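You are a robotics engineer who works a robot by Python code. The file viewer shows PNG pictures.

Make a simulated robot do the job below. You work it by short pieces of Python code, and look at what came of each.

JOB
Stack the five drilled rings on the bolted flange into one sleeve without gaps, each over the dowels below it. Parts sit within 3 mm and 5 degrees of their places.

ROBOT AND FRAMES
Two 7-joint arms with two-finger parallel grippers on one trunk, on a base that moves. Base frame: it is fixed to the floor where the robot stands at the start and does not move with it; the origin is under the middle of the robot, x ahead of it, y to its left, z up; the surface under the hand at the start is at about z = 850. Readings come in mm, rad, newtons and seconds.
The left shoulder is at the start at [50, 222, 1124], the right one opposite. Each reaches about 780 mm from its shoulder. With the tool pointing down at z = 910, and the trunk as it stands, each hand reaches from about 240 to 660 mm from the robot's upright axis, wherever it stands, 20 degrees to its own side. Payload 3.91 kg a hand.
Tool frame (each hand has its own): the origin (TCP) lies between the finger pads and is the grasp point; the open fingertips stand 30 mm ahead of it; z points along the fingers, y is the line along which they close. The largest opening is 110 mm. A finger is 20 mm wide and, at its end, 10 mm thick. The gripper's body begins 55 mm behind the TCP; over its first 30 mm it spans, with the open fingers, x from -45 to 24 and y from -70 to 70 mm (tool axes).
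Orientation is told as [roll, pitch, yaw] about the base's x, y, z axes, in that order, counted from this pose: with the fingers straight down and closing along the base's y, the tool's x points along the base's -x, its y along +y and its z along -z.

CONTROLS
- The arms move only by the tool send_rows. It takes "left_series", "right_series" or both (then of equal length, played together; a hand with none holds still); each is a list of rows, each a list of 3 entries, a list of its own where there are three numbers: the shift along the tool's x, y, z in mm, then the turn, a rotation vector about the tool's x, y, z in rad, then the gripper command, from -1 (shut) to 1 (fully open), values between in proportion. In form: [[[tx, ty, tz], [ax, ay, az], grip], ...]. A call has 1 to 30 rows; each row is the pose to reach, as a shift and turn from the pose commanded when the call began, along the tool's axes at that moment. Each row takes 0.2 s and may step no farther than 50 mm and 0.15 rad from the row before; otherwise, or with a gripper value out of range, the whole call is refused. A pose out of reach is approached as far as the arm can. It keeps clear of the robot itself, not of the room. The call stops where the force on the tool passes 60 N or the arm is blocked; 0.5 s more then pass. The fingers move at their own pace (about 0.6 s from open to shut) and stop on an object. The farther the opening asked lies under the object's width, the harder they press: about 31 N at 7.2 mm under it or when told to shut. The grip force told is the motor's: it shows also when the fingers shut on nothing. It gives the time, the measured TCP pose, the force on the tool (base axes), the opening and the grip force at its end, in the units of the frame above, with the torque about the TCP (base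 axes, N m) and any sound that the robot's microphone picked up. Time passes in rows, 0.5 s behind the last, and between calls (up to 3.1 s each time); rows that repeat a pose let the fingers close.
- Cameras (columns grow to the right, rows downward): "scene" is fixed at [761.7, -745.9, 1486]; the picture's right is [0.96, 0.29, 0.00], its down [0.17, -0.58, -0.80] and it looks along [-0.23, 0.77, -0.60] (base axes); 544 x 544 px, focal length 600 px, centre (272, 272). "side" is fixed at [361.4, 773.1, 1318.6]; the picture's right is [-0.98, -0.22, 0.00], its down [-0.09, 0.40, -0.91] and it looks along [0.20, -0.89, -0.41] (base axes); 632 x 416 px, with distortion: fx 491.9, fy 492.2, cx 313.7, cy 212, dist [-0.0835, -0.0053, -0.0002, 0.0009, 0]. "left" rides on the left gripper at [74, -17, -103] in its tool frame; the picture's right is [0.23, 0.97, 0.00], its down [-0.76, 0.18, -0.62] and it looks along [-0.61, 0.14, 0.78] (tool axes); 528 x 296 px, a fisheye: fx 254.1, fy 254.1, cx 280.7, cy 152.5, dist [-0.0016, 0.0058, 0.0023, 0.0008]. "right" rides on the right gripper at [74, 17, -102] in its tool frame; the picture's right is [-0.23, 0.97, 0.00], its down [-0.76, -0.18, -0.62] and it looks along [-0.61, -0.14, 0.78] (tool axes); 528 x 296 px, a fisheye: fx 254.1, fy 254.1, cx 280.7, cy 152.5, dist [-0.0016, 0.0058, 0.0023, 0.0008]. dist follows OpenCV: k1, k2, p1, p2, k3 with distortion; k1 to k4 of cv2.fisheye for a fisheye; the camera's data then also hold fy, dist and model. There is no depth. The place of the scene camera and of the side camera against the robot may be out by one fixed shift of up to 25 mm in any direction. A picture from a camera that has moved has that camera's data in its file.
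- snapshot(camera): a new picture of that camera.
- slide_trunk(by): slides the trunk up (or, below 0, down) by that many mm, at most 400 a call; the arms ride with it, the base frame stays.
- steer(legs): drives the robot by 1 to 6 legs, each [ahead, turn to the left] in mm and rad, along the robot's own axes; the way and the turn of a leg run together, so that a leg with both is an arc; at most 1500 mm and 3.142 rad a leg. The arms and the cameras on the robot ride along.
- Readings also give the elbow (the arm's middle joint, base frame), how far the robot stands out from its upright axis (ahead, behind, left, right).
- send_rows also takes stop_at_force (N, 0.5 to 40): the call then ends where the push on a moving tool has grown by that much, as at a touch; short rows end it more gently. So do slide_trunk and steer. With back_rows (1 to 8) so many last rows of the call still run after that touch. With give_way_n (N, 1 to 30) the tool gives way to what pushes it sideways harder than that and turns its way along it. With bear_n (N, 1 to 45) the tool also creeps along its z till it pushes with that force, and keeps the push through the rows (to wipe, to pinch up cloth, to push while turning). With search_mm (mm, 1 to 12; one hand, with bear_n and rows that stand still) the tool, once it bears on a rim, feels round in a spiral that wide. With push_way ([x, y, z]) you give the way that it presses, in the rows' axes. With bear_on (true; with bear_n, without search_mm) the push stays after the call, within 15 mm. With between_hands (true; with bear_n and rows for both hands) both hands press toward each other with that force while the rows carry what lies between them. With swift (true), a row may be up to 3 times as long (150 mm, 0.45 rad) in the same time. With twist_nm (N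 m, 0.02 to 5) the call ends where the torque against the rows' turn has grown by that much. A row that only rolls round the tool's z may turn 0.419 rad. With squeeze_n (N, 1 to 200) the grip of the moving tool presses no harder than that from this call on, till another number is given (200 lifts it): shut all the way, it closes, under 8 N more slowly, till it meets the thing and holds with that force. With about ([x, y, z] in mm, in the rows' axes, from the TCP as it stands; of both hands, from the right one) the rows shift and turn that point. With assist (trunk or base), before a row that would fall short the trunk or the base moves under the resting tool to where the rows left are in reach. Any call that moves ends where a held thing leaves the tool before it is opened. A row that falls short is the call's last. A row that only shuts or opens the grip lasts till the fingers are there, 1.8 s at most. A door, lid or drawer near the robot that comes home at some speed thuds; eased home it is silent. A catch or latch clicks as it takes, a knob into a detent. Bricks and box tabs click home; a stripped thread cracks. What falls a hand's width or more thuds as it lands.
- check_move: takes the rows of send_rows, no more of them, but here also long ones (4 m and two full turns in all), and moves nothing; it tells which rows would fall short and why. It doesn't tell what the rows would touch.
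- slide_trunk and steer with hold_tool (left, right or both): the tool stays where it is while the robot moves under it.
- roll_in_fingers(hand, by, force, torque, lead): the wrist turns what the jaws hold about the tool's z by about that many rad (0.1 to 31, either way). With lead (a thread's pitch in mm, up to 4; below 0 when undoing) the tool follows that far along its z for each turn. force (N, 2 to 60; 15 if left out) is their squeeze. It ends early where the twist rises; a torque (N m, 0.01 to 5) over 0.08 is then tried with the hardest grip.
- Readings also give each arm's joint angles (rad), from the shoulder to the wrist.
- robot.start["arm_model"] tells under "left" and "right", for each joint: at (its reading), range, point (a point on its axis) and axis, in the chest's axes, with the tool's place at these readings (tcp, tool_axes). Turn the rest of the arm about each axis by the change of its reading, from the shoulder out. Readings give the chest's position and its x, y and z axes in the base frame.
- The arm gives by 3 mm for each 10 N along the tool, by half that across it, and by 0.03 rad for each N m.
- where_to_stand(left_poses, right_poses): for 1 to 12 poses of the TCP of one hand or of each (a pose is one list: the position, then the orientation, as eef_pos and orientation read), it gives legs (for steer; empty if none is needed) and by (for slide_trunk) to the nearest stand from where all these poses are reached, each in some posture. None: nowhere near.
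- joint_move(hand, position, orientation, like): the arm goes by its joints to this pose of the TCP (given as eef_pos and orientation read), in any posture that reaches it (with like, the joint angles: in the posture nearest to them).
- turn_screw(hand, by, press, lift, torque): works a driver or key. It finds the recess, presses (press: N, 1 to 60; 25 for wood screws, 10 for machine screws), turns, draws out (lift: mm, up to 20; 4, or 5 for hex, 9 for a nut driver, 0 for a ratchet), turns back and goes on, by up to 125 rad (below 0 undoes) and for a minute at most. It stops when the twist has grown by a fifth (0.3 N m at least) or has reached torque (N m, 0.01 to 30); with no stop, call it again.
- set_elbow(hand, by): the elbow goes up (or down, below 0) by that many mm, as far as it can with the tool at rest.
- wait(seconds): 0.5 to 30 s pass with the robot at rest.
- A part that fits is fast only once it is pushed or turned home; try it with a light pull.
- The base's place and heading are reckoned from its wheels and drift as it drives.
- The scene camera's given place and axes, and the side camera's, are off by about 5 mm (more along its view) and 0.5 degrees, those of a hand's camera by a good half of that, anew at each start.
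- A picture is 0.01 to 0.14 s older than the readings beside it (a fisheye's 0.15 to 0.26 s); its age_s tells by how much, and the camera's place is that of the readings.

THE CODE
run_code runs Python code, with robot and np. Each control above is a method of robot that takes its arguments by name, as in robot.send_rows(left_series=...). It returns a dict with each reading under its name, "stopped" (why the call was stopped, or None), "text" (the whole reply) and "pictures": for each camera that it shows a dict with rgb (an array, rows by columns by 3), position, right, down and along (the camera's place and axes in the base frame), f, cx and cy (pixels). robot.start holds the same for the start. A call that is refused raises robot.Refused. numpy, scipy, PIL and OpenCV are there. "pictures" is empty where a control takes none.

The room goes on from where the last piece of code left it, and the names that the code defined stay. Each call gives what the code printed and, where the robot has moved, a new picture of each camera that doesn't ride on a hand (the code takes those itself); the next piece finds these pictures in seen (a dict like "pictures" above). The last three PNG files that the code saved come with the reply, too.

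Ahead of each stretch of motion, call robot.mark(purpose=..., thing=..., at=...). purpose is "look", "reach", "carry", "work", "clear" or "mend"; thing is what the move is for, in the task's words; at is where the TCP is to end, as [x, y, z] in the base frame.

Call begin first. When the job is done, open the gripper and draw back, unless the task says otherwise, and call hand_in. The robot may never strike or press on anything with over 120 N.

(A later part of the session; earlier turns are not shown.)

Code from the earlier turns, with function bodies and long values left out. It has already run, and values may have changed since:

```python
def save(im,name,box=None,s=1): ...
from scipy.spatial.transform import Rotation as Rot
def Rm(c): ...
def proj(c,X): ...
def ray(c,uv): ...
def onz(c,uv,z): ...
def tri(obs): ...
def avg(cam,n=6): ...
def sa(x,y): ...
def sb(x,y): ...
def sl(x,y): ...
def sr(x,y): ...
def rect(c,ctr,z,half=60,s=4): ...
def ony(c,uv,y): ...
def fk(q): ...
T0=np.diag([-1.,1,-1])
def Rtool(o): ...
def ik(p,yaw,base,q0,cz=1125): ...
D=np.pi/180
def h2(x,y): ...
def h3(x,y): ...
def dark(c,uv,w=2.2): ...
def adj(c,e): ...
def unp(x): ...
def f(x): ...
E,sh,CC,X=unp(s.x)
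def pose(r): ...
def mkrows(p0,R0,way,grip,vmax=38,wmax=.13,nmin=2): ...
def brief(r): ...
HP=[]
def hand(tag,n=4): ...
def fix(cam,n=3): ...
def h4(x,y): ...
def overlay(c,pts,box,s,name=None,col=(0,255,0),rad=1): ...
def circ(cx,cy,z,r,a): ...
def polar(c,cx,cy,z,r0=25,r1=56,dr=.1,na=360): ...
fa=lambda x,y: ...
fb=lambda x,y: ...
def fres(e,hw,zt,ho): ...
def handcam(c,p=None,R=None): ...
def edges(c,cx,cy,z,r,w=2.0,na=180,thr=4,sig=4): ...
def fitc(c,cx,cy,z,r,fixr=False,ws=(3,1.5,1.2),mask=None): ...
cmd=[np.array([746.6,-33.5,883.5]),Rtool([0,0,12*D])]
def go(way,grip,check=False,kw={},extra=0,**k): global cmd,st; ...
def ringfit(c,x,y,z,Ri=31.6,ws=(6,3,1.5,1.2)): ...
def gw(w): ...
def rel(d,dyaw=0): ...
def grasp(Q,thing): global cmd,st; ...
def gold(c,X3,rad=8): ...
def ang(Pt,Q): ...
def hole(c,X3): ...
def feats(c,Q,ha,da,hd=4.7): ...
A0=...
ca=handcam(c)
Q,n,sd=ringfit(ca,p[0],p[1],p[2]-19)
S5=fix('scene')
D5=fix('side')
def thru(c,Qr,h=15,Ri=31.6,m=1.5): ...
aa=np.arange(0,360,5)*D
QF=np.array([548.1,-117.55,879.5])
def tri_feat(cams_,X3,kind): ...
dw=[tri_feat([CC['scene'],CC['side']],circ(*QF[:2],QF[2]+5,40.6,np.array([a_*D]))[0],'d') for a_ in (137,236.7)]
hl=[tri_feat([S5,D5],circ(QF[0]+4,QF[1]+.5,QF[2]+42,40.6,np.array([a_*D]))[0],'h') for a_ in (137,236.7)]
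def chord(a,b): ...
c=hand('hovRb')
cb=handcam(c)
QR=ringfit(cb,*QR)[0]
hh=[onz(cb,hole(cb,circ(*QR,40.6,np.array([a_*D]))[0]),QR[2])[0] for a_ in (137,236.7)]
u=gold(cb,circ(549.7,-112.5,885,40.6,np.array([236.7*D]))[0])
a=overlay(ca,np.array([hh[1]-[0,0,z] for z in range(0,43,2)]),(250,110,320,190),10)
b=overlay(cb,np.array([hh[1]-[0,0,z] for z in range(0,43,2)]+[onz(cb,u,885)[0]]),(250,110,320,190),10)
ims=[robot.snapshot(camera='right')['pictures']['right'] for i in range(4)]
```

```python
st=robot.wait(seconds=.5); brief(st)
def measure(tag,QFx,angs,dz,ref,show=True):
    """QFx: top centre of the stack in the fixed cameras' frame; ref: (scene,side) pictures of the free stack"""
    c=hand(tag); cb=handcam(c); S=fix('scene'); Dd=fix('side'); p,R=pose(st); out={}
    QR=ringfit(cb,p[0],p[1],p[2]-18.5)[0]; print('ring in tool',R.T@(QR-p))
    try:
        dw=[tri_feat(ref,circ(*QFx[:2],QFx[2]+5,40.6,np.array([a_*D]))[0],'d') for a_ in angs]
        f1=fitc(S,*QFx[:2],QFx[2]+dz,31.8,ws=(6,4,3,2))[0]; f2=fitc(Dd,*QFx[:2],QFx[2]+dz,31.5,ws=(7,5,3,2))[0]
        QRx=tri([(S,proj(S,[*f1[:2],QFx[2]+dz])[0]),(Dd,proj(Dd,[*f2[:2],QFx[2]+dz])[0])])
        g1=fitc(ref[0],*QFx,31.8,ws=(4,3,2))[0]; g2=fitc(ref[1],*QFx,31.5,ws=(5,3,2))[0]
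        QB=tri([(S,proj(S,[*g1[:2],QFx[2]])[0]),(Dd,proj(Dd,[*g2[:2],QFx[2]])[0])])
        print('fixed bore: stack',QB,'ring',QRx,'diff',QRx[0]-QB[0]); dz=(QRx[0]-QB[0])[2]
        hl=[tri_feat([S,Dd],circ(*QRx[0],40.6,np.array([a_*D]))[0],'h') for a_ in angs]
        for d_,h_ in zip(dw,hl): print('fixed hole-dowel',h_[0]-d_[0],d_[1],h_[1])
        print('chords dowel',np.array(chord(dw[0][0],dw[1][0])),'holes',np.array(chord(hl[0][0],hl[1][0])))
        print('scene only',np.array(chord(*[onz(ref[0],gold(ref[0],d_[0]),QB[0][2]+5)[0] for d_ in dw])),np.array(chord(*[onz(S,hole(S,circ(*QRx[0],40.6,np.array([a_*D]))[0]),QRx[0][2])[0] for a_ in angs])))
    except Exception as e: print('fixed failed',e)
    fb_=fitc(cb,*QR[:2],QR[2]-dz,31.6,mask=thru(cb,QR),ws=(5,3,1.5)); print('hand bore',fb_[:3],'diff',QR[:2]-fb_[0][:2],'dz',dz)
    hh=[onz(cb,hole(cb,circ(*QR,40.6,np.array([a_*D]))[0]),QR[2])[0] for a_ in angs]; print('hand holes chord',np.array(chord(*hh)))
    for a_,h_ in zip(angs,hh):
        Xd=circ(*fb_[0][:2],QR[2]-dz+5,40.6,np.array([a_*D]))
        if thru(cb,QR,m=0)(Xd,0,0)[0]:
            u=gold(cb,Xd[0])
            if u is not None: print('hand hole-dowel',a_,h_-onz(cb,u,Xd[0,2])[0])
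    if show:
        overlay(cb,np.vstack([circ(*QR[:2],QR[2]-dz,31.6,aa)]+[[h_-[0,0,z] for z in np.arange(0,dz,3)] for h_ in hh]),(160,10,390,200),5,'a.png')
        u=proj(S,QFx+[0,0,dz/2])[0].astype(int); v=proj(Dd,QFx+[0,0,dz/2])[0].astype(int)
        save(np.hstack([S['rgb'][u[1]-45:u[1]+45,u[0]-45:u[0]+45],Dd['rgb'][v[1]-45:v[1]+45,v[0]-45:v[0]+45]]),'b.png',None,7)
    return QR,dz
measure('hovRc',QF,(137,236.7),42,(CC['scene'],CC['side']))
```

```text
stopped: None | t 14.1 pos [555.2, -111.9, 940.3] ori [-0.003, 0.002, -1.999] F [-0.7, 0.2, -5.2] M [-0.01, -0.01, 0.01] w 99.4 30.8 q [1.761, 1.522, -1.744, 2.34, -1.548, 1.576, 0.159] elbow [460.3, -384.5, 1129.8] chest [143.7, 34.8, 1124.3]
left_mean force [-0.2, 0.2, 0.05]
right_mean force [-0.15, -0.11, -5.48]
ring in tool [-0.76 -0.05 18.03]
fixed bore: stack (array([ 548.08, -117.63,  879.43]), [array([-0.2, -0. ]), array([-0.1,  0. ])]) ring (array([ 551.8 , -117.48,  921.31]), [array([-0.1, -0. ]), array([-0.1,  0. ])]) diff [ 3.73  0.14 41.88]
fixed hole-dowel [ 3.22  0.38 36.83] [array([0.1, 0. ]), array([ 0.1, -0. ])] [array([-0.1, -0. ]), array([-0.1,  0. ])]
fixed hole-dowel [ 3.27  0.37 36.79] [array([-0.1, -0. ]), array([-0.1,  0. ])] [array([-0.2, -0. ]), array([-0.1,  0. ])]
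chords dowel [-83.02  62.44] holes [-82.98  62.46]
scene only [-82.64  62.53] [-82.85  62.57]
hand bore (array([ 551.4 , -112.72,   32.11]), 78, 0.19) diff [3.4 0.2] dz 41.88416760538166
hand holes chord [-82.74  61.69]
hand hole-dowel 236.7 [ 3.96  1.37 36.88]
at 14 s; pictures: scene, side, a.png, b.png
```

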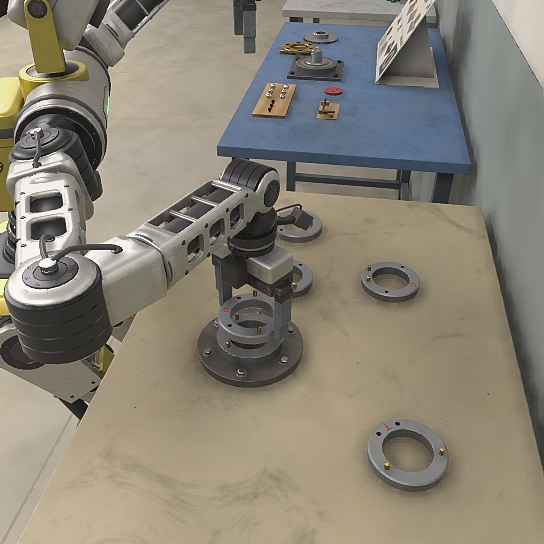

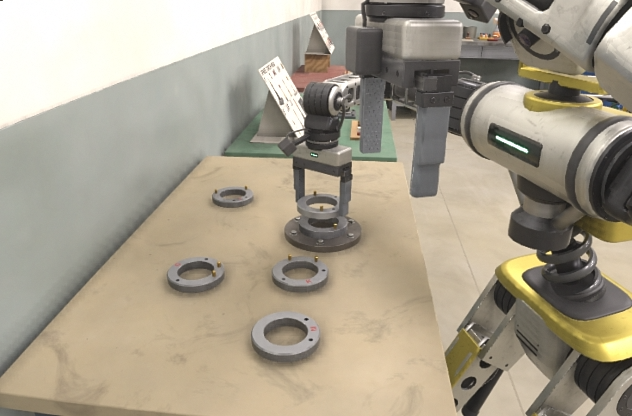

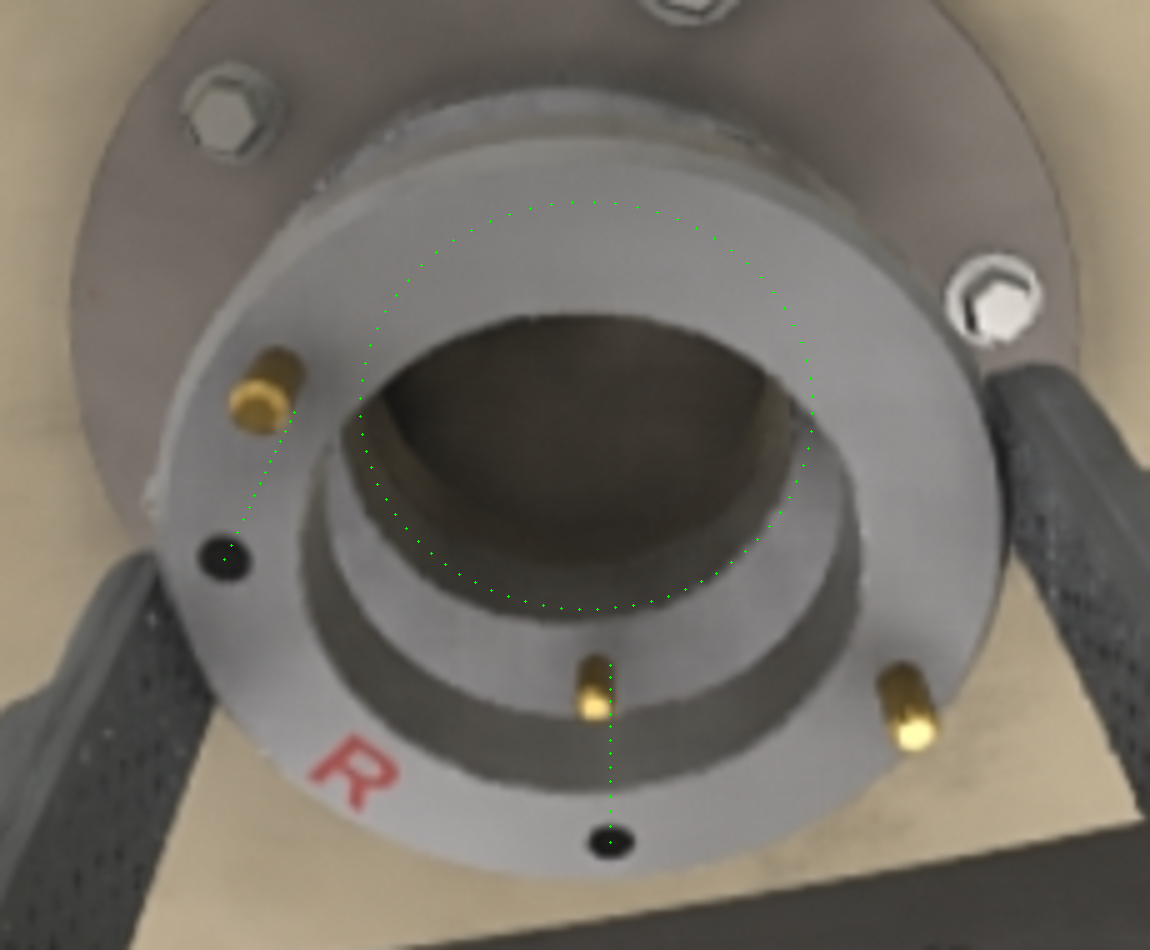

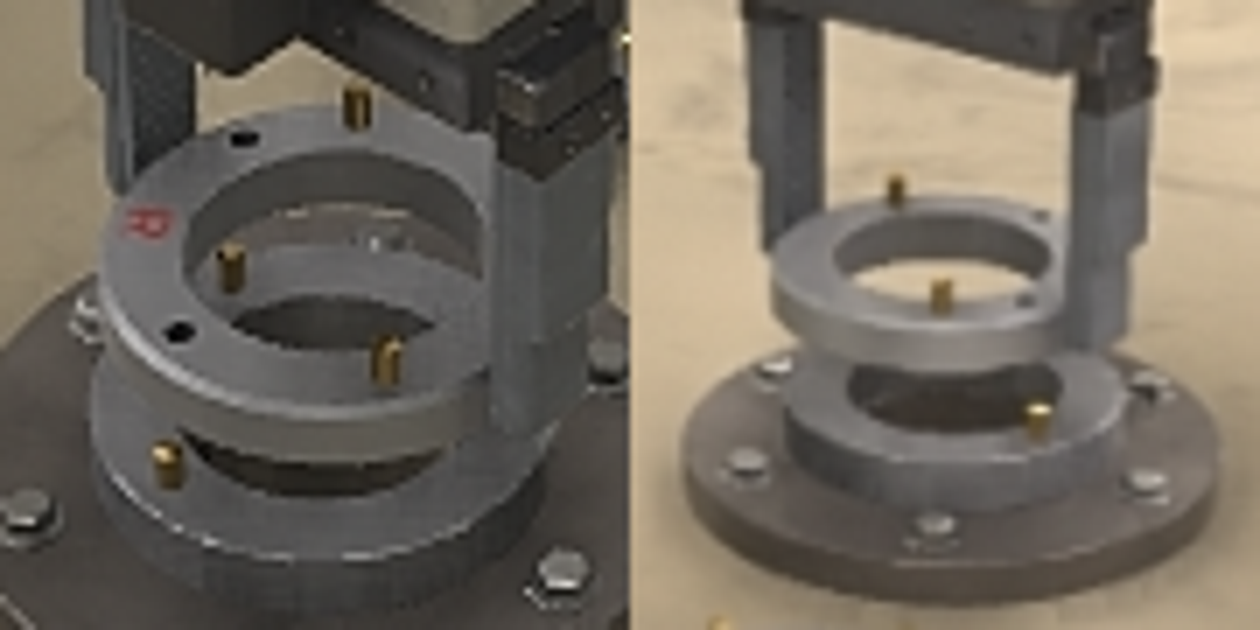

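```python
go([rel([-3.4,-.3,-14])],-1,vmax=10,extra=1)
measure('lowR',QF,(137,236.7),28,(CC['scene'],CC['side']))
```

```text
stopped: None | t 15.1 pos [551.2, -112.2, 924.9] ori [-0.003, 0.002, -1.999] F [0.1, -0.6, -5.5] M [0.01, 0.02, 0.0] w 99.4 30.9 q [1.726, 1.529, -1.766, 2.353, -1.592, 1.536, 0.166] elbow [460.3, -385.2, 1123.9] chest [143.7, 34.7, 1124.3]
right joints allow a turn about the tool's z of [2.793, -3.142]
ring in tool [-0.84 -0.15 18.19]
fixed bore: stack (array([ 548.08, -117.63,  879.43]), [array([-0.2, -0. ]), array([-0.1,  0. ])]) ring (array([ 548.37, -118.14,  907.09]), [array([-0.1, -0. ]), array([-0.1,  0. ])]) diff [ 0.29 -0.51 27.66]
fixed hole-dowel [-0.3  -0.35 22.96] [array([0.1, 0. ]), array([ 0.1, -0. ])] [array([-0.1, -0. ]), array([-0.1,  0. ])]
fixed hole-dowel [-0.36 -0.13 22.73] [array([-0.1, -0. ]), array([-0.1,  0. ])] [array([-0.2, -0. ]), array([-0.1,  0. ])]
chords dowel [-83.02  62.44] holes [-83.05  62.22]
scene only [-82.64  62.53] [-82.88  62.57]
hand bore (array([ 551.9 , -111.26,   32.79]), 47, 0.18) diff [-1.22 -1.59] dz 27.662352847372063
hand holes chord [-82.66  61.78]
at 15 s; pictures: scene, side, a.png, b.png
```

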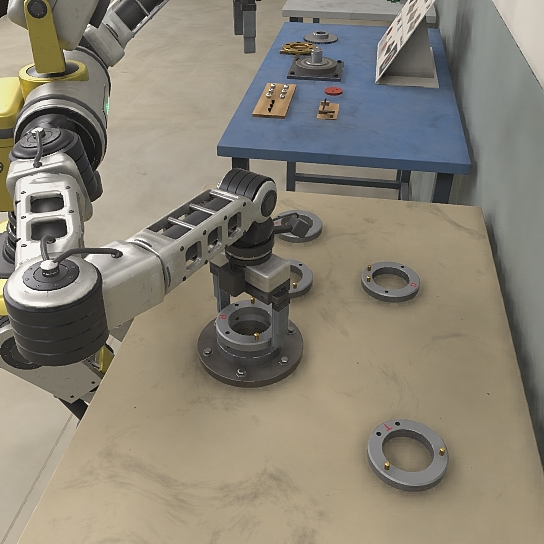

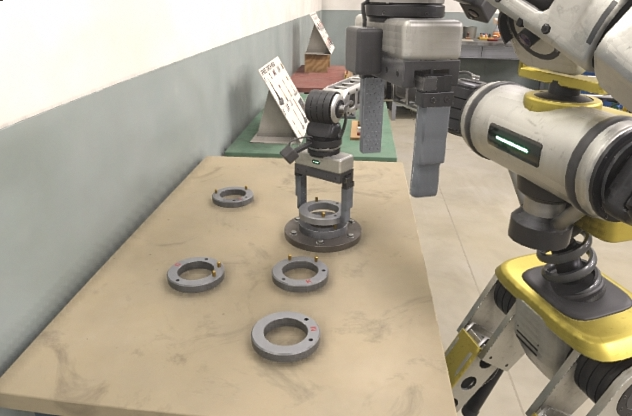

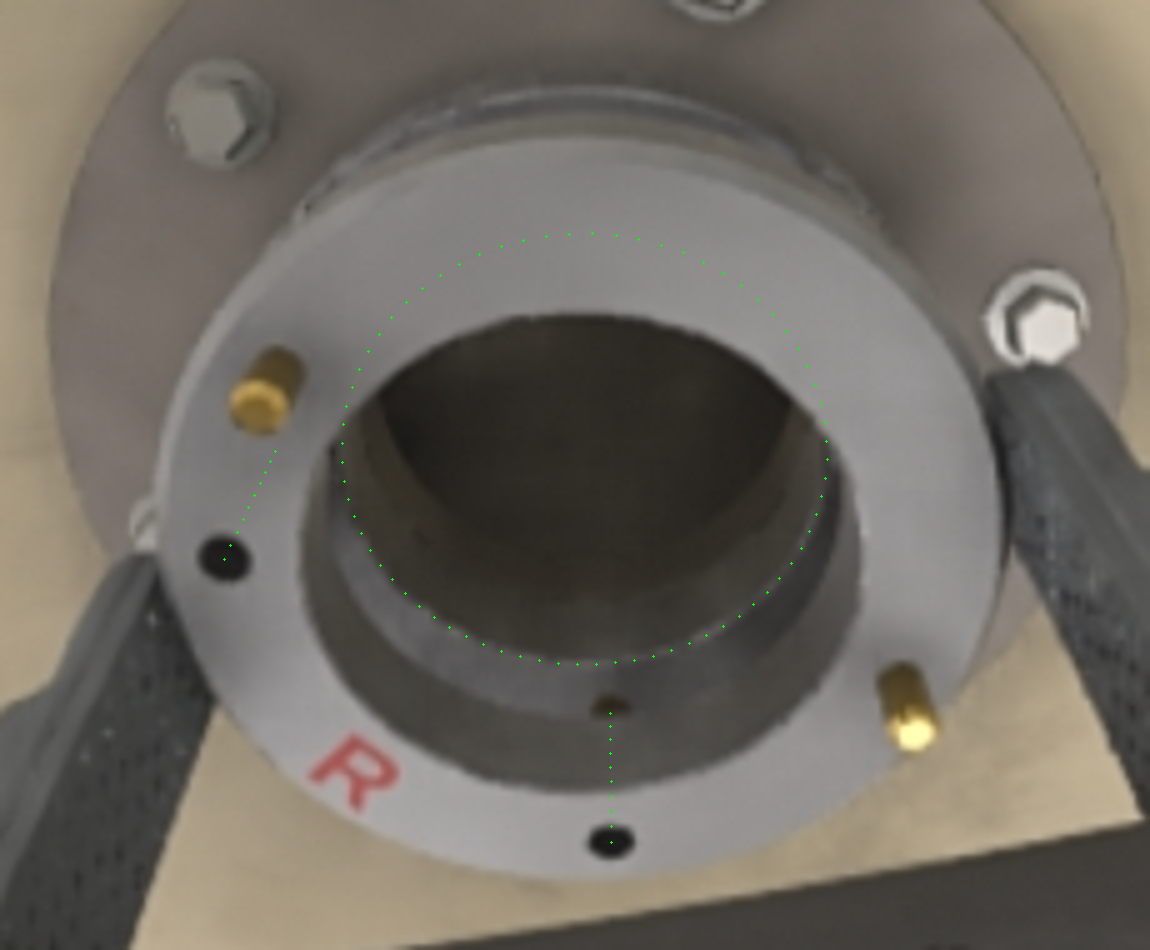

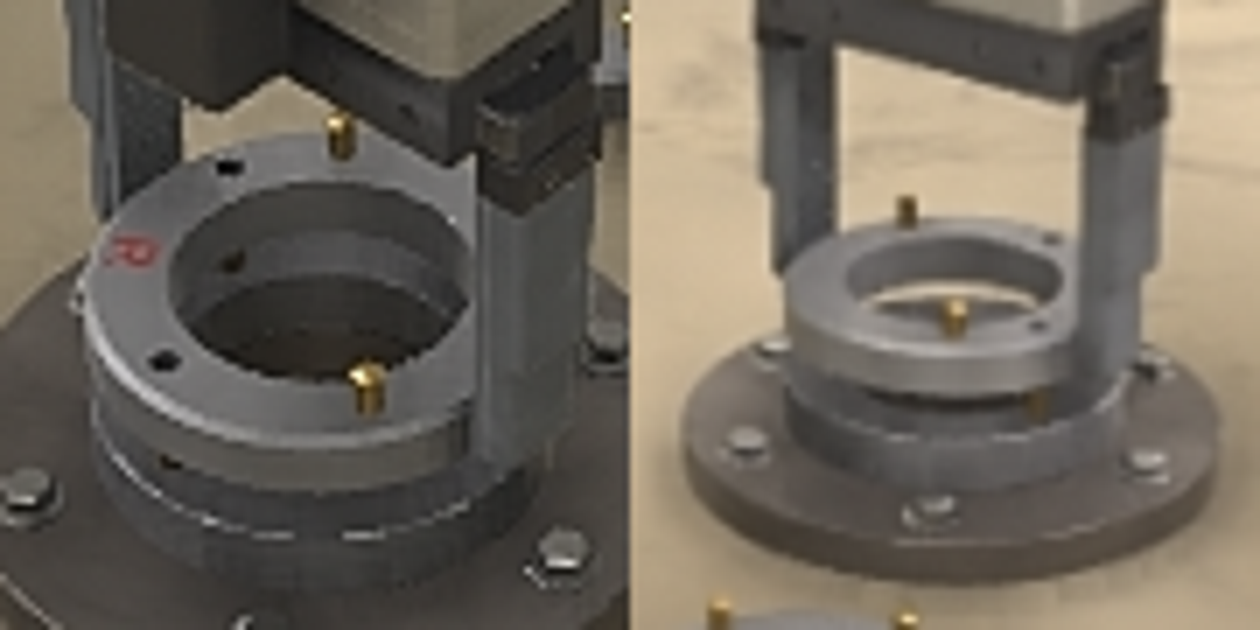

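```python
robot.mark(purpose='carry',thing='drilled ring R',at=[551.3,-112,912.3])
go([rel([.1,.3,-2]),rel([.1,.3,-17])],-1,vmax=2.6,kw=dict(stop_at_force=10))
measure('seatR',QF,(137,236.7),15,(CC['scene'],CC['side']))
```

```text
stopped: stopped in row 9 (right hand): the force on the tool changed by as much as was asked; the commanded pose now lies on the row's line, as far along as the tool got | t 17.4 pos [551.5, -112.2, 914.8] ori [-0.003, 0.0, -2.004] F [-1.0, -1.1, -2.4] M [0.09, -0.06, 0.05] w 99.4 30.6 q [1.693, 1.525, -1.78, 2.351, -1.628, 1.503, 0.175] elbow [458.3, -386.1, 1125.5] chest [143.4, 34.8, 1124.2]
right joints allow a turn about the tool's z of [2.793, -3.142]
stopped in row 9 (right hand) the force on the tool changed by as much as was asked; the commanded pose now lies on the row's line, as far along as the tool got
clock: 17.4
left_eef_pos: [387.2, 356.3, 1192.4]
left_orientation: [0.001, -0.001, 0.486]
left_wrist_force: [1.1, 0.2, 0.0]
left_moment: [-0.02, 0.04, 0.0]
left_gripper_width: 109.7
left_gripper_force: 0.1
left_joint angles: [2.112, 0.707, -1.377, 1.724, -1.033, 2.012, -1.958]
left_elbow: [178.3, 506.5, 1248.9]
right_eef_pos: [551.5, -112.2, 914.8]
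right_orientation: [-0.003, 0.0, -2.004]
right_wrist_force: [-1.0, -1.1, -2.4]
right_moment: [0.09, -0.06, 0.05]
right_gripper_width: 99.4
right_gripper_force: 30.6
right_joint angles: [1.693, 1.525, -1.78, 2.351, -1.628, 1.503, 0.175]
right_elbow: [458.3, -386.1, 1125.5]
right joints allow a turn about the tool's z of: [2.793, -3.142]
trunk travel left (down, up): [-366.0, 116.0]
robot x, y, heading: [140.9, 36.1, 0.486]
stands out: [411.0, 293.0, 467.0, 582.0]
chest position: [143.4, 34.8, 1124.2]
chest axes: [[0.8855, 0.4647, 0.0], [-0.4647, 0.8855, 0.0001], [0.0001, -0.0001, 1.0]]
stopped in row 9 (right hand): the force on the tool changed by as much as was asked; the commanded pose now lies on the row's line, as far along as the tool got
ring in tool [-0.7  -0.15 17.99]
fixed bore: stack (array([ 548.08, -117.63,  879.43]), [array([-0.2, -0. ]), array([-0.1,  0. ])]) ring (array([ 548.2 , -118.  ,  895.39]), [array([-0.1, -0. ]), array([-0.1,  0. ])]) diff [ 0.12 -0.37 15.96]
fixed hole-dowel [-0.25  0.11 10.82] [array([0.1, 0. ]), array([ 0.1, -0. ])] [array([-0.1, -0. ]), array([-0.1,  0. ])]
fixed hole-dowel [-0.79  0.36 10.81] [array([-0.1, -0. ]), array([-0.1,  0. ])] [array([-0.2, -0. ]), array([-0.2,  0. ])]
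chords dowel [-83.02  62.44] holes [-83.48  62.13]
scene only [-82.64  62.53] [-83.33  62.2 ]
hand bore (array([ 550.2 , -114.52,   28.85]), 18, 0.1) diff [0.82 1.78] dz 15.962733039043655
hand holes chord [-83.03  61.92]
at 17 s; pictures: scene, side, a.png, b.png
```

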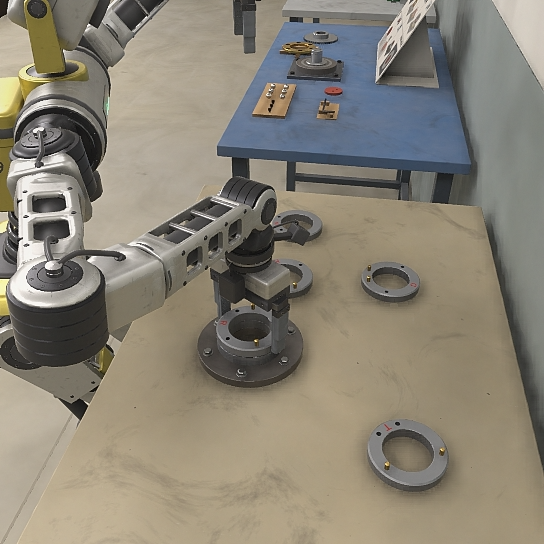

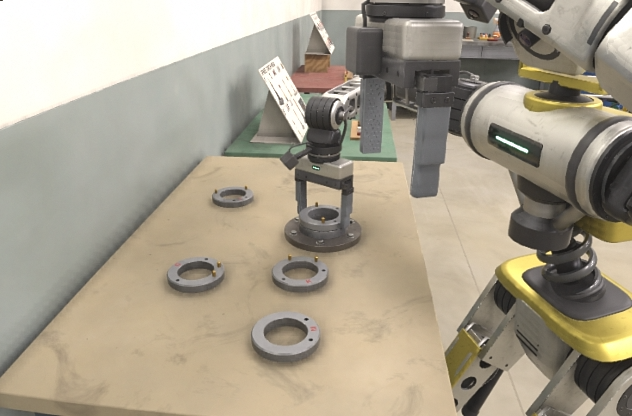

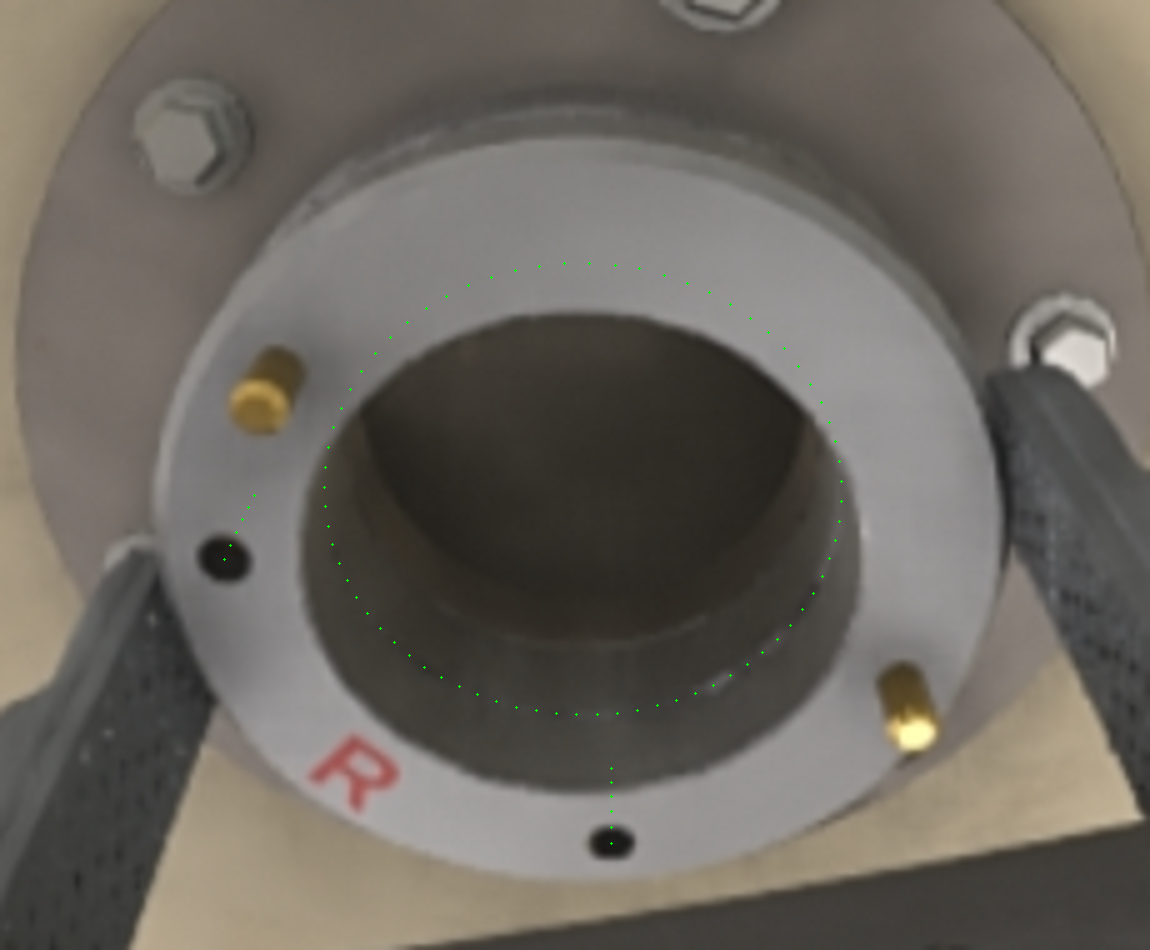

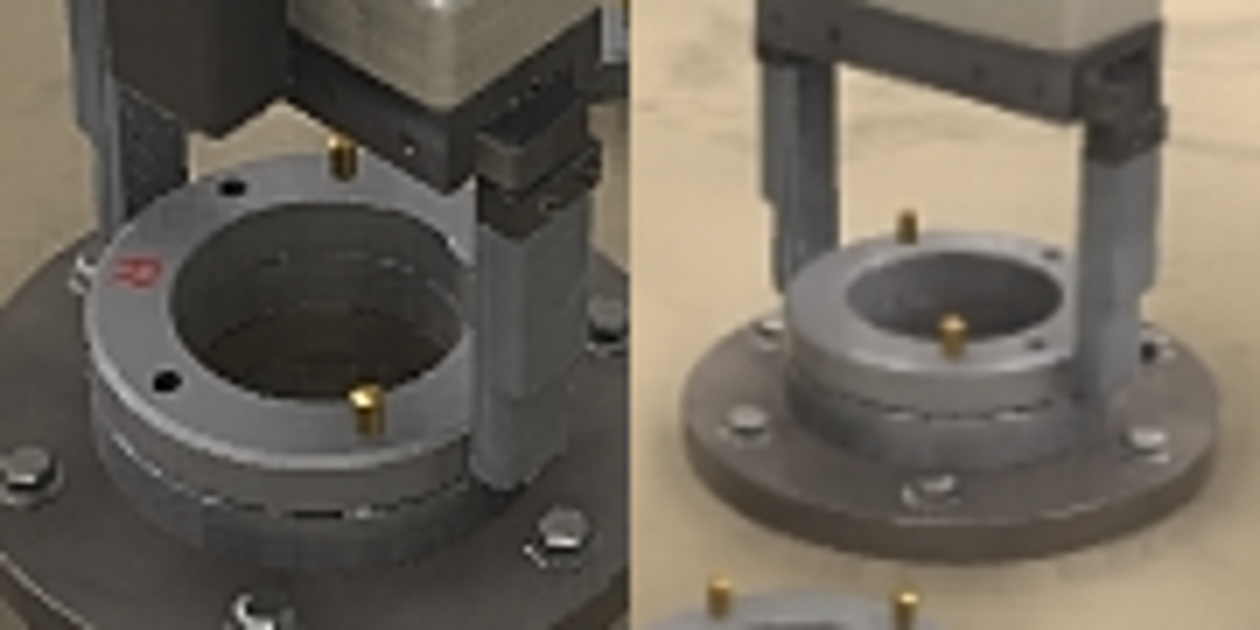

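```python
def go(way,grip,check=False,kw={},extra=0,**k):
    global st,cmd
    rows=mkrows(cmd[0],cmd[1],way,grip,**k); rows+= [rows[-1]]*extra
    if check:
        t=robot.check_move(right_series=rows)['text']; print(len(rows),t); assert 'every row is in reach' in t
    st=robot.send_rows(right_series=rows,**kw); brief(st)
    o=way[-1][1]
    cmd=[np.array(way[-1][0],float),Rtool(o if np.ndim(o) else [0,0,o])]
    if st['stopped']:
        if 'stop_at_force' in kw: cmd[0]=pose(st)[0]
        else: cmd=list(pose(st)); print(st['text'])
    return st
def cyaw(): return Rot.from_matrix(cmd[1]@T0).as_euler('xyz')[2]
def release(thing):
    global st
    robot.mark(purpose='clear',thing=thing,at=(cmd[0]+[0,0,34]).tolist())
    st=robot.send_rows(right_series=[[[0,0,0],[0,0,0],1]]); brief(st)
def toring(xy,yaw,thing):
    p=cmd[0].copy(); y0=cyaw(); xy=np.array(xy,float); d=xy-p[:2]; L_=np.linalg.norm(d); d/=L_
    robot.mark(purpose='reach',thing=thing,at=[*xy,883.5])
    f=lambda t:y0+(yaw*D-y0)*t
    way=[(p+[0,0,34],y0),([*(p[:2]+d*50),p[2]+44],f(.3)),([*(xy-d*min(L_-115,70)),max(p[2]+34,950) if L_<230 else (p[2]+44+940)/2],f(.75)),([*(xy-d*4),935],f(.97)),([*xy,912],f(1))]
    return go(way,1,check=True,wmax=.145,vmax=32,extra=1)
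release('drilled ring R')
toring((731.8,107.3),-112,'drilled ring D')
c=hand('preD'); ca=handcam(c); save(c['rgb'],'a.png',None,2)
Q,n,sd=ringfit(ca,731.8,107.3,865); print(Q,n,sd,feats(ca,Q,*A0['G']))
REF=(fix('scene'),fix('side'))
save(np.hstack([REF[0]['rgb'][280:370,205:295],REF[1]['rgb'][170:260,278:368]]),'b.png',None,7)
```

```text
stopped: None | t 18.0 pos [551.7, -112.1, 914.8] ori [-0.003, 0.002, -2.004] F [-0.3, 0.1, -0.3] M [-0.01, -0.02, -0.01] w 110.0 0.1 q [1.691, 1.525, -1.78, 2.351, -1.628, 1.503, 0.173] elbow [458.3, -386.1, 1125.5] chest [143.4, 34.9, 1124.3]
left_mean force [-0.31, -0.25, 0.07]
right_mean force [-0.05, -0.07, -1.01]
right joints allow a turn about the tool's z of [2.793, -3.142]
14 every row is in reach
stopped: None | t 21.1 pos [730.8, 107.0, 910.1] ori [0.001, -0.004, -1.961] F [0.2, 0.0, -0.4] M [0.0, 0.02, -0.02] w 110.0 0.1 q [1.607, 0.564, -1.716, 1.21, -1.497, 1.468, -0.059] elbow [589.5, -143.6, 1125.9] chest [143.8, 36.4, 1123.7]
right joints allow a turn about the tool's z of [2.967, -2.793]
[731.66 108.63 865.71] 164 0.17 [('h', array([67.75, 40.24])), ('h', array([-92.66,  40.28])), ('d', array([165.73,  40.87])), ('d', array([-149.84,   41.08]))]
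at 21 s; pictures: scene, side, a.png, b.png
```

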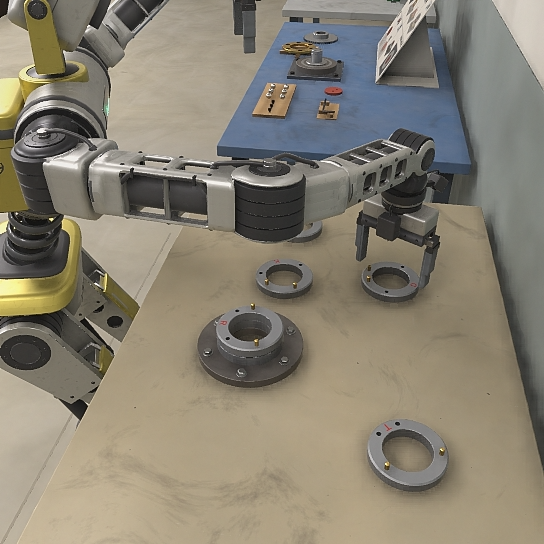

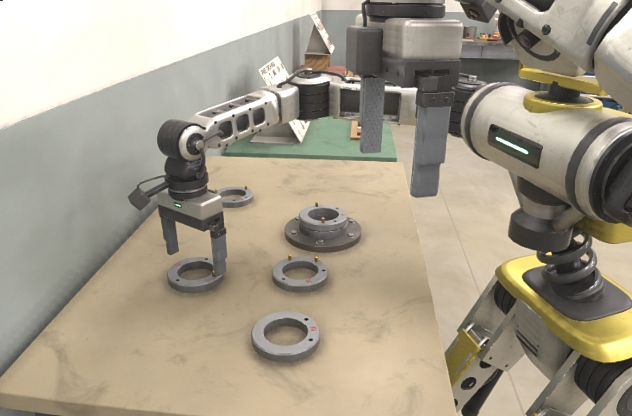

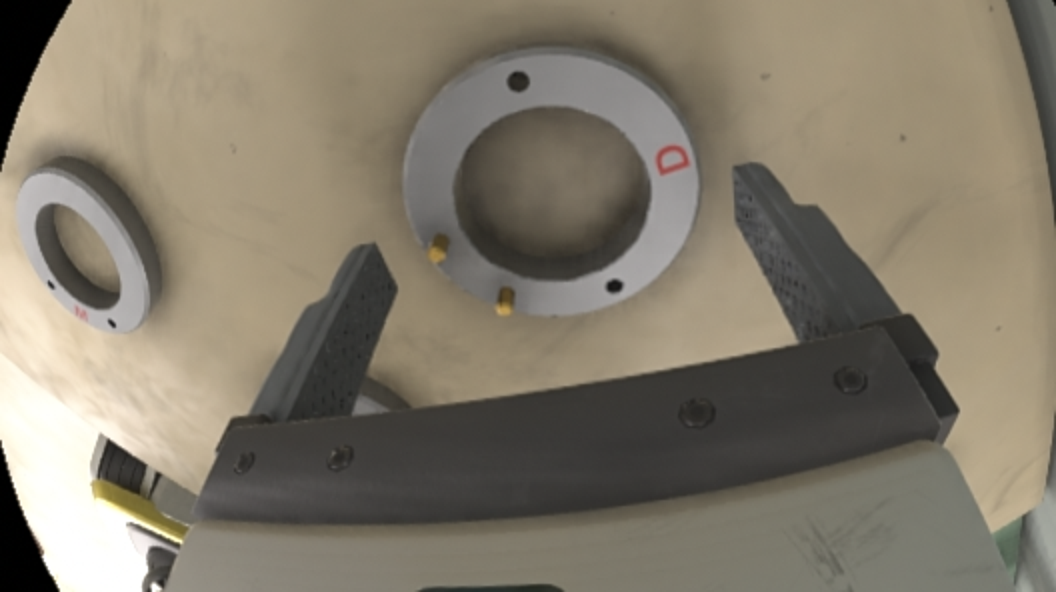

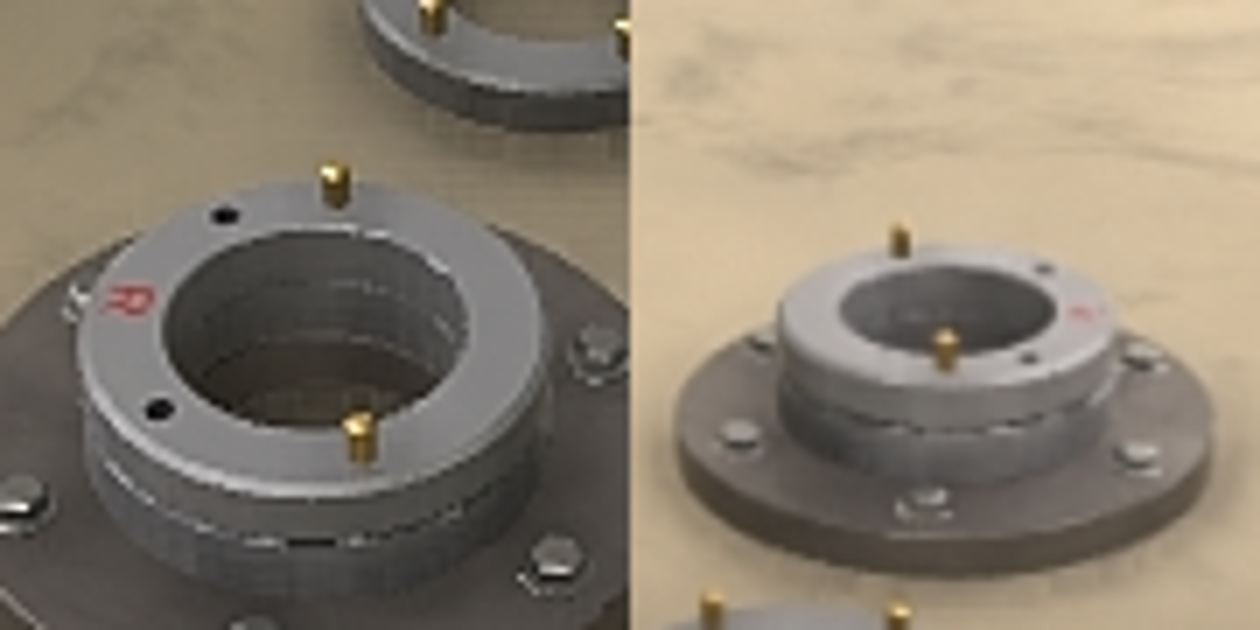

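```python
def stack(ref,Q0,angs):
    g1=fitc(ref[0],*Q0,31.8,ws=(4,3,2))[0]; g2=fitc(ref[1],*Q0,31.5,ws=(5,3,2))[0]
    QB=tri([(ref[0],proj(ref[0],[*g1[:2],Q0[2]])[0]),(ref[1],proj(ref[1],[*g2[:2],Q0[2]])[0])])[0]
    dw=[tri_feat(ref,circ(*QB[:2],QB[2]+5,40.6,np.array([a_*D]))[0],'d') for a_ in angs]
    print('stack top',QB)
    if not angs: return QB
    for d_ in dw: print(' dowel',d_,ang(d_[0],QB))
    ch=np.array(chord(dw[0][0],dw[1][0])); print(' chord',ch,[np.array(chord(*[onz(c_,gold(c_,d_[0]),QB[2]+5.3)[0] for d_ in dw])) for c_ in ref])
    return QB,[ang(d_[0],QB)[0] for d_ in dw],ch
def inhand(tag,ha):
    c=hand(tag); ca=handcam(c); save(c['rgb'],'a.png',None,2)
    p,R=pose(st); Q,n,sd=ringfit(ca,p[0],p[1],p[2]-18); print(Q,n,sd,'in tool',R.T@(Q-p))
    hh=[onz(ca,hole(ca,circ(*Q,40.6,np.array([a_*D]))[0]),Q[2])[0] for a_ in ha]; ch=np.array(chord(*hh)); print([ang(h_,Q) for h_ in hh],'chord',ch)
    return R.T@(Q-p),ch
QS,AS,chS=stack(REF,np.array([548.1,-117.8,895.3]),(103,-59))
grasp(Q,'drilled ring D')
qt,chH=inhand('gripD',A0['G'][0]); print('turn',chS[0]-chH[0])
```

```text
stack top [ 548.18 -118.06  895.43]
 dowel (array([540.36, -77.91, 900.8 ]), [array([-0.1, -0. ]), array([-0.1,  0. ])]) [101.03  40.9 ]
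 dowel (array([ 569.25, -151.88,  901.27]), [array([-0., -0.]), array([-0.,  0.])]) [-58.08  39.85]
 chord [-68.66  79.41] [array([-68.75,  78.88]), array([-68.68,  80.51])]
stopped: None | t 22.2 pos [732.2, 107.7, 883.6] ori [0.001, -0.004, -1.959] F [0.2, -0.1, -0.4] M [0.02, 0.01, 0.01] w 110.0 0.1 q [1.562, 0.552, -1.726, 1.189, -1.518, 1.421, -0.065] elbow [587.5, -137.1, 1116.3] chest [143.9, 36.4, 1123.7]
right joints allow a turn about the tool's z of [2.967, -2.793]
stopped: None | t 23.2 pos [732.1, 107.9, 884.3] ori [0.001, -0.004, -1.959] F [-0.1, -0.1, -0.4] M [-0.02, -0.02, 0.0] w 99.2 30.4 q [1.562, 0.55, -1.726, 1.185, -1.518, 1.422, -0.066] elbow [587.3, -138.4, 1117.8] chest [143.9, 36.4, 1123.7]
left_mean force [0.08, 0.09, -0.01]
right_mean force [-0.25, -0.43, 0.41]
right joints allow a turn about the tool's z of [2.967, -2.793]
[732.49 108.18 865.47] 161 0.16 in tool [ 0.48  0.24 18.83]
[array([68.05, 40.27]), array([-92.85,  40.38])] chord [-102.39   79.53]
turn 33.72139839133605
at 23 s; pictures: scene, side, a.png
```

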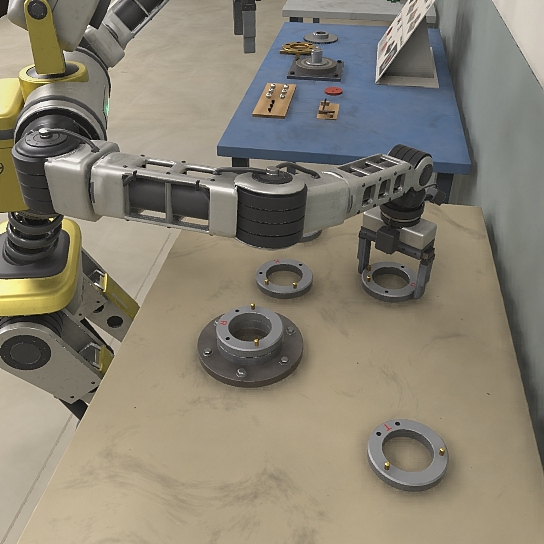

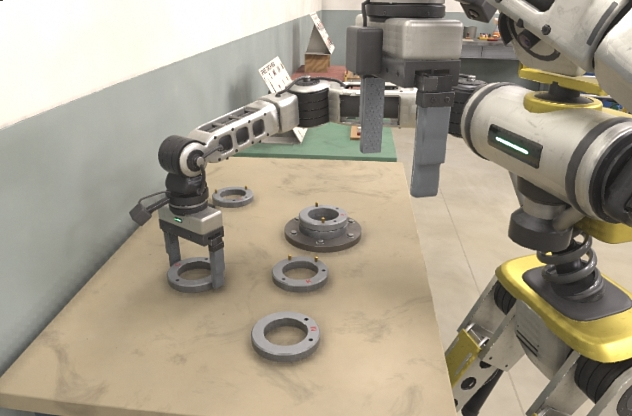

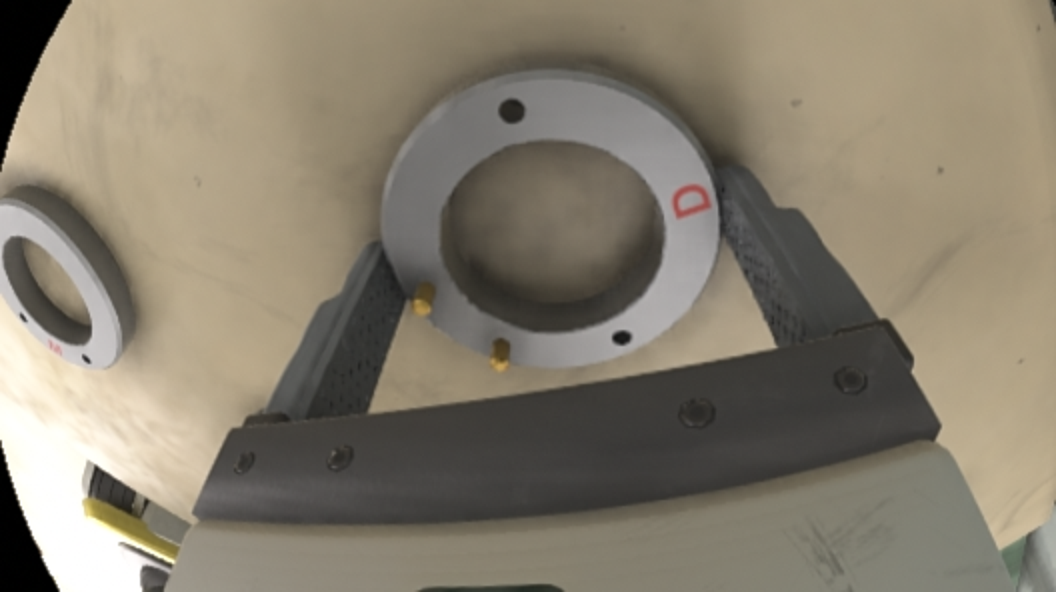

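```python
SC=np.array([551.0,-112.7]) # stack axis as the arm reads it
def carry(qt,turn,ztop,thing):
    p=cmd[0].copy(); y0=cyaw(); y1=y0+turn*D
    tgt=np.r_[SC,ztop+31.5]-Rtool([0,0,y1])@qt
    d=tgt[:2]-p[:2]; L_=np.linalg.norm(d); d/=L_; f=lambda t:y0+(y1-y0)*t; zt=tgt[2]+16
    robot.mark(purpose='carry',thing=thing,at=(tgt-[0,0,15.5]).tolist())
    way=[(p+[0,0,25],f(.02)),([*(tgt[:2]-d*125),zt],f(.5)),([*(tgt[:2]-d*12),zt-3],f(.95)),(tgt,y1)]
    return go(way,-1,check=True,wmax=.145,vmax=30,extra=2)
carry(qt,34.0,896,'drilled ring D')
measure('hovD',QS,AS,31.5,REF)
```

```text
15 every row is in reach
stopped: None | t 26.3 pos [550.3, -112.8, 945.0] ori [0.005, 0.001, -1.361] F [-0.2, 0.1, -5.9] M [0.02, -0.03, -0.01] w 99.2 31.0 q [1.714, 1.534, -1.672, 2.361, -1.541, 1.595, -0.471] elbow [453.8, -387.0, 1128.0] chest [143.9, 35.4, 1123.2]
left_mean force [-0.01, -0.38, -0.16]
right_mean force [-0.27, -0.04, -6.18]
right joints allow a turn about the tool's z of [3.491, -2.443]
ring in tool [ 0.18 -0.21 19.46]
fixed bore: stack (array([ 548.18, -118.02,  895.39]), [array([-0.1, -0. ]), array([-0.1,  0. ])]) ring (array([ 547.45, -118.15,  925.81]), [array([-0.2, -0. ]), array([-0.1,  0. ])]) diff [-0.73 -0.13 30.41]
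fixed hole-dowel [-0.51 -2.57 27.28] [array([-0.1, -0. ]), array([-0.1,  0. ])] [array([-0.3, -0. ]), array([-0.2,  0. ])]
fixed hole-dowel [-0.44  0.64 23.22] [array([-0., -0.]), array([-0.,  0.])] [array([0.1, 0. ]), array([ 0.1, -0. ])]
chords dowel [-68.66  79.41] holes [-67.74  76.46]
scene only [-68.75  78.92] [-68.35  80.6 ]
hand bore (array([ 550.89, -110.69,   33.13]), 50, 0.17) diff [-0.75 -1.94] dz 30.41426137543931
hand holes chord [-67.98  79.61]
at 26 s; pictures: scene, side, a.png, b.png
```

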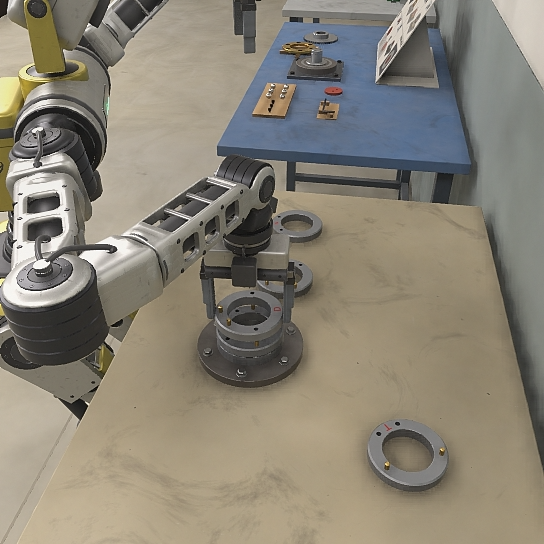

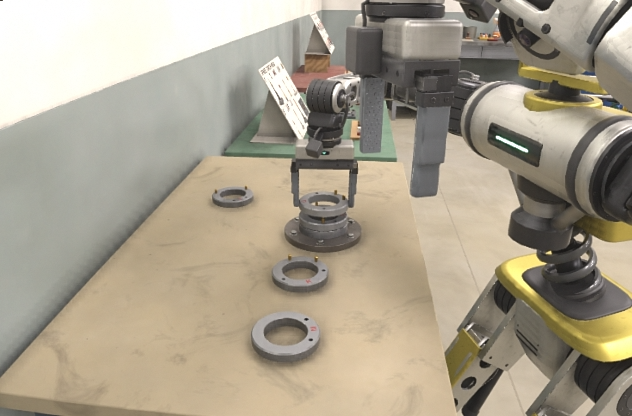

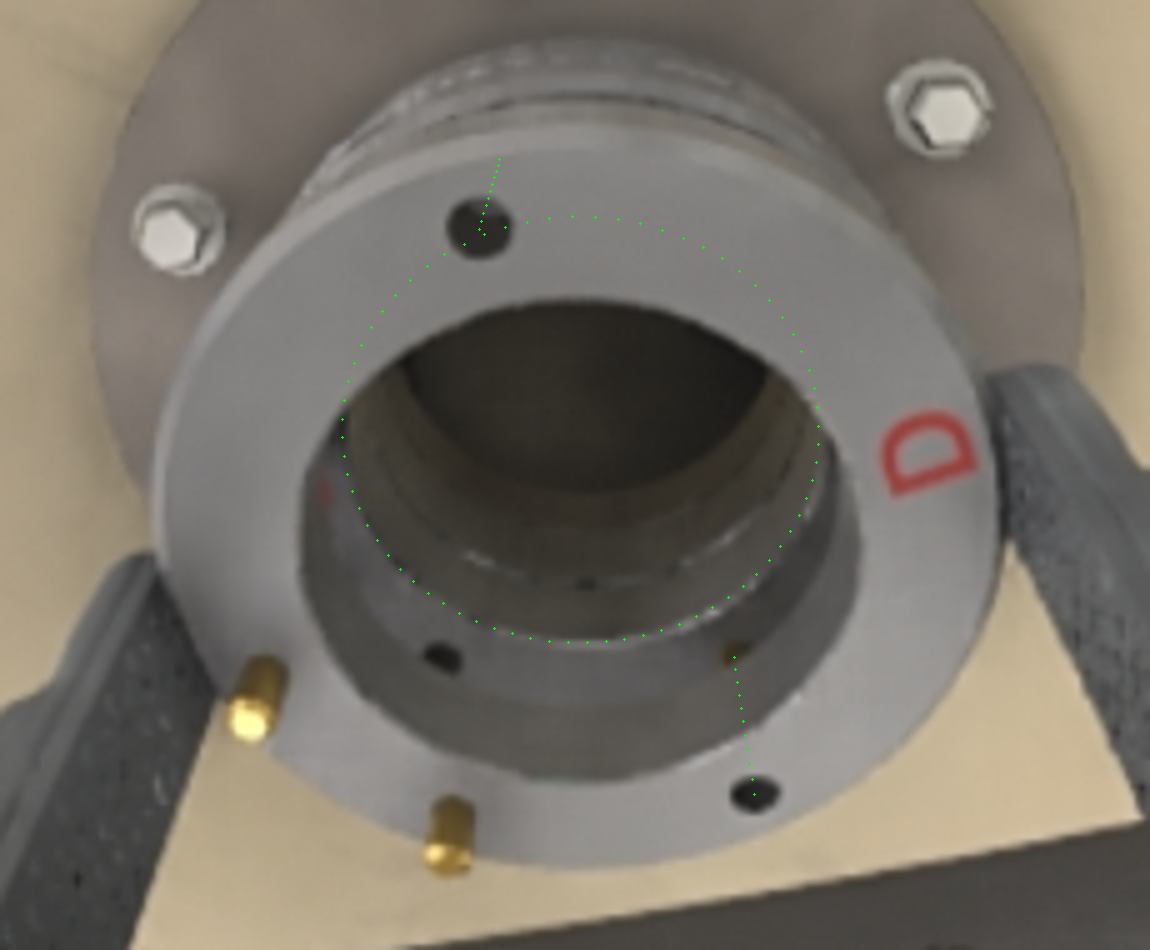

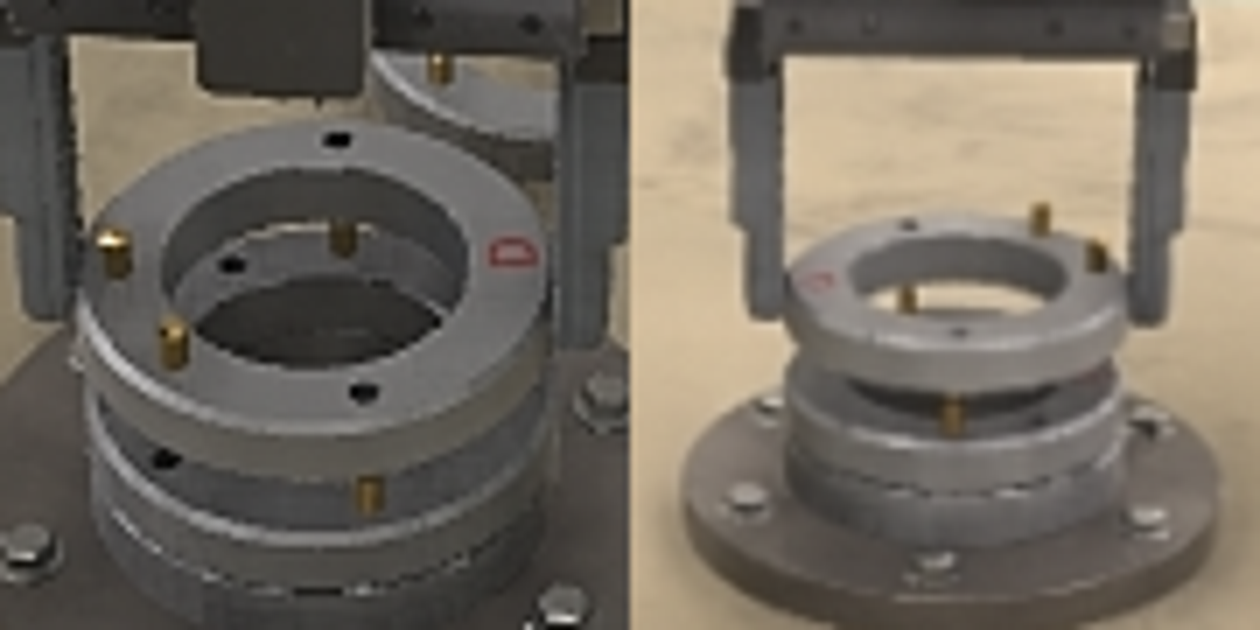

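```python
cg,ch_=HP[-2],HP[-1]; print(cg['tag'],ch_['tag'])
for uv in [(256,55.3),(310.5,168.5)]:
    print(dark(cg,uv,8 if uv[1]<100 else 6.5),dark(ch_,uv,8 if uv[1]<100 else 6.5))
save(np.hstack([cg['rgb'][20:200,170:390],ch_['rgb'][20:200,170:390]]),'a.png',None,3)
S=fix('scene');Dd=fix('side')
pts=np.vstack([circ(547.5,-118.1,925.8,40.7,np.array(AS)*D),circ(547.5,-118.1,925.8,31.7,aa)])
save(np.hstack([overlay(S,pts,(210,280,290,340),9),overlay(Dd,pts,(283,175,363,235),9)]),'b.png')
cb=handcam(ch_); QR=ringfit(cb,550,-112.7,925.5)[0]
print(QR,fitc(cb,*QR[:2],QR[2]-30.4,31.8,fixr=True,mask=thru(cb,QR),ws=(2,1.5))[:3])
```

```text
gripD hovD
[255.48  55.09] [255.33  55.48]
[310.4  168.47] [310.36 168.46]
[ 550.14 -112.63  925.52] (array([ 550.9 , -113.72,   31.8 ]), 47, 0.16)
at 26 s; pictures: a.png, b.png
```

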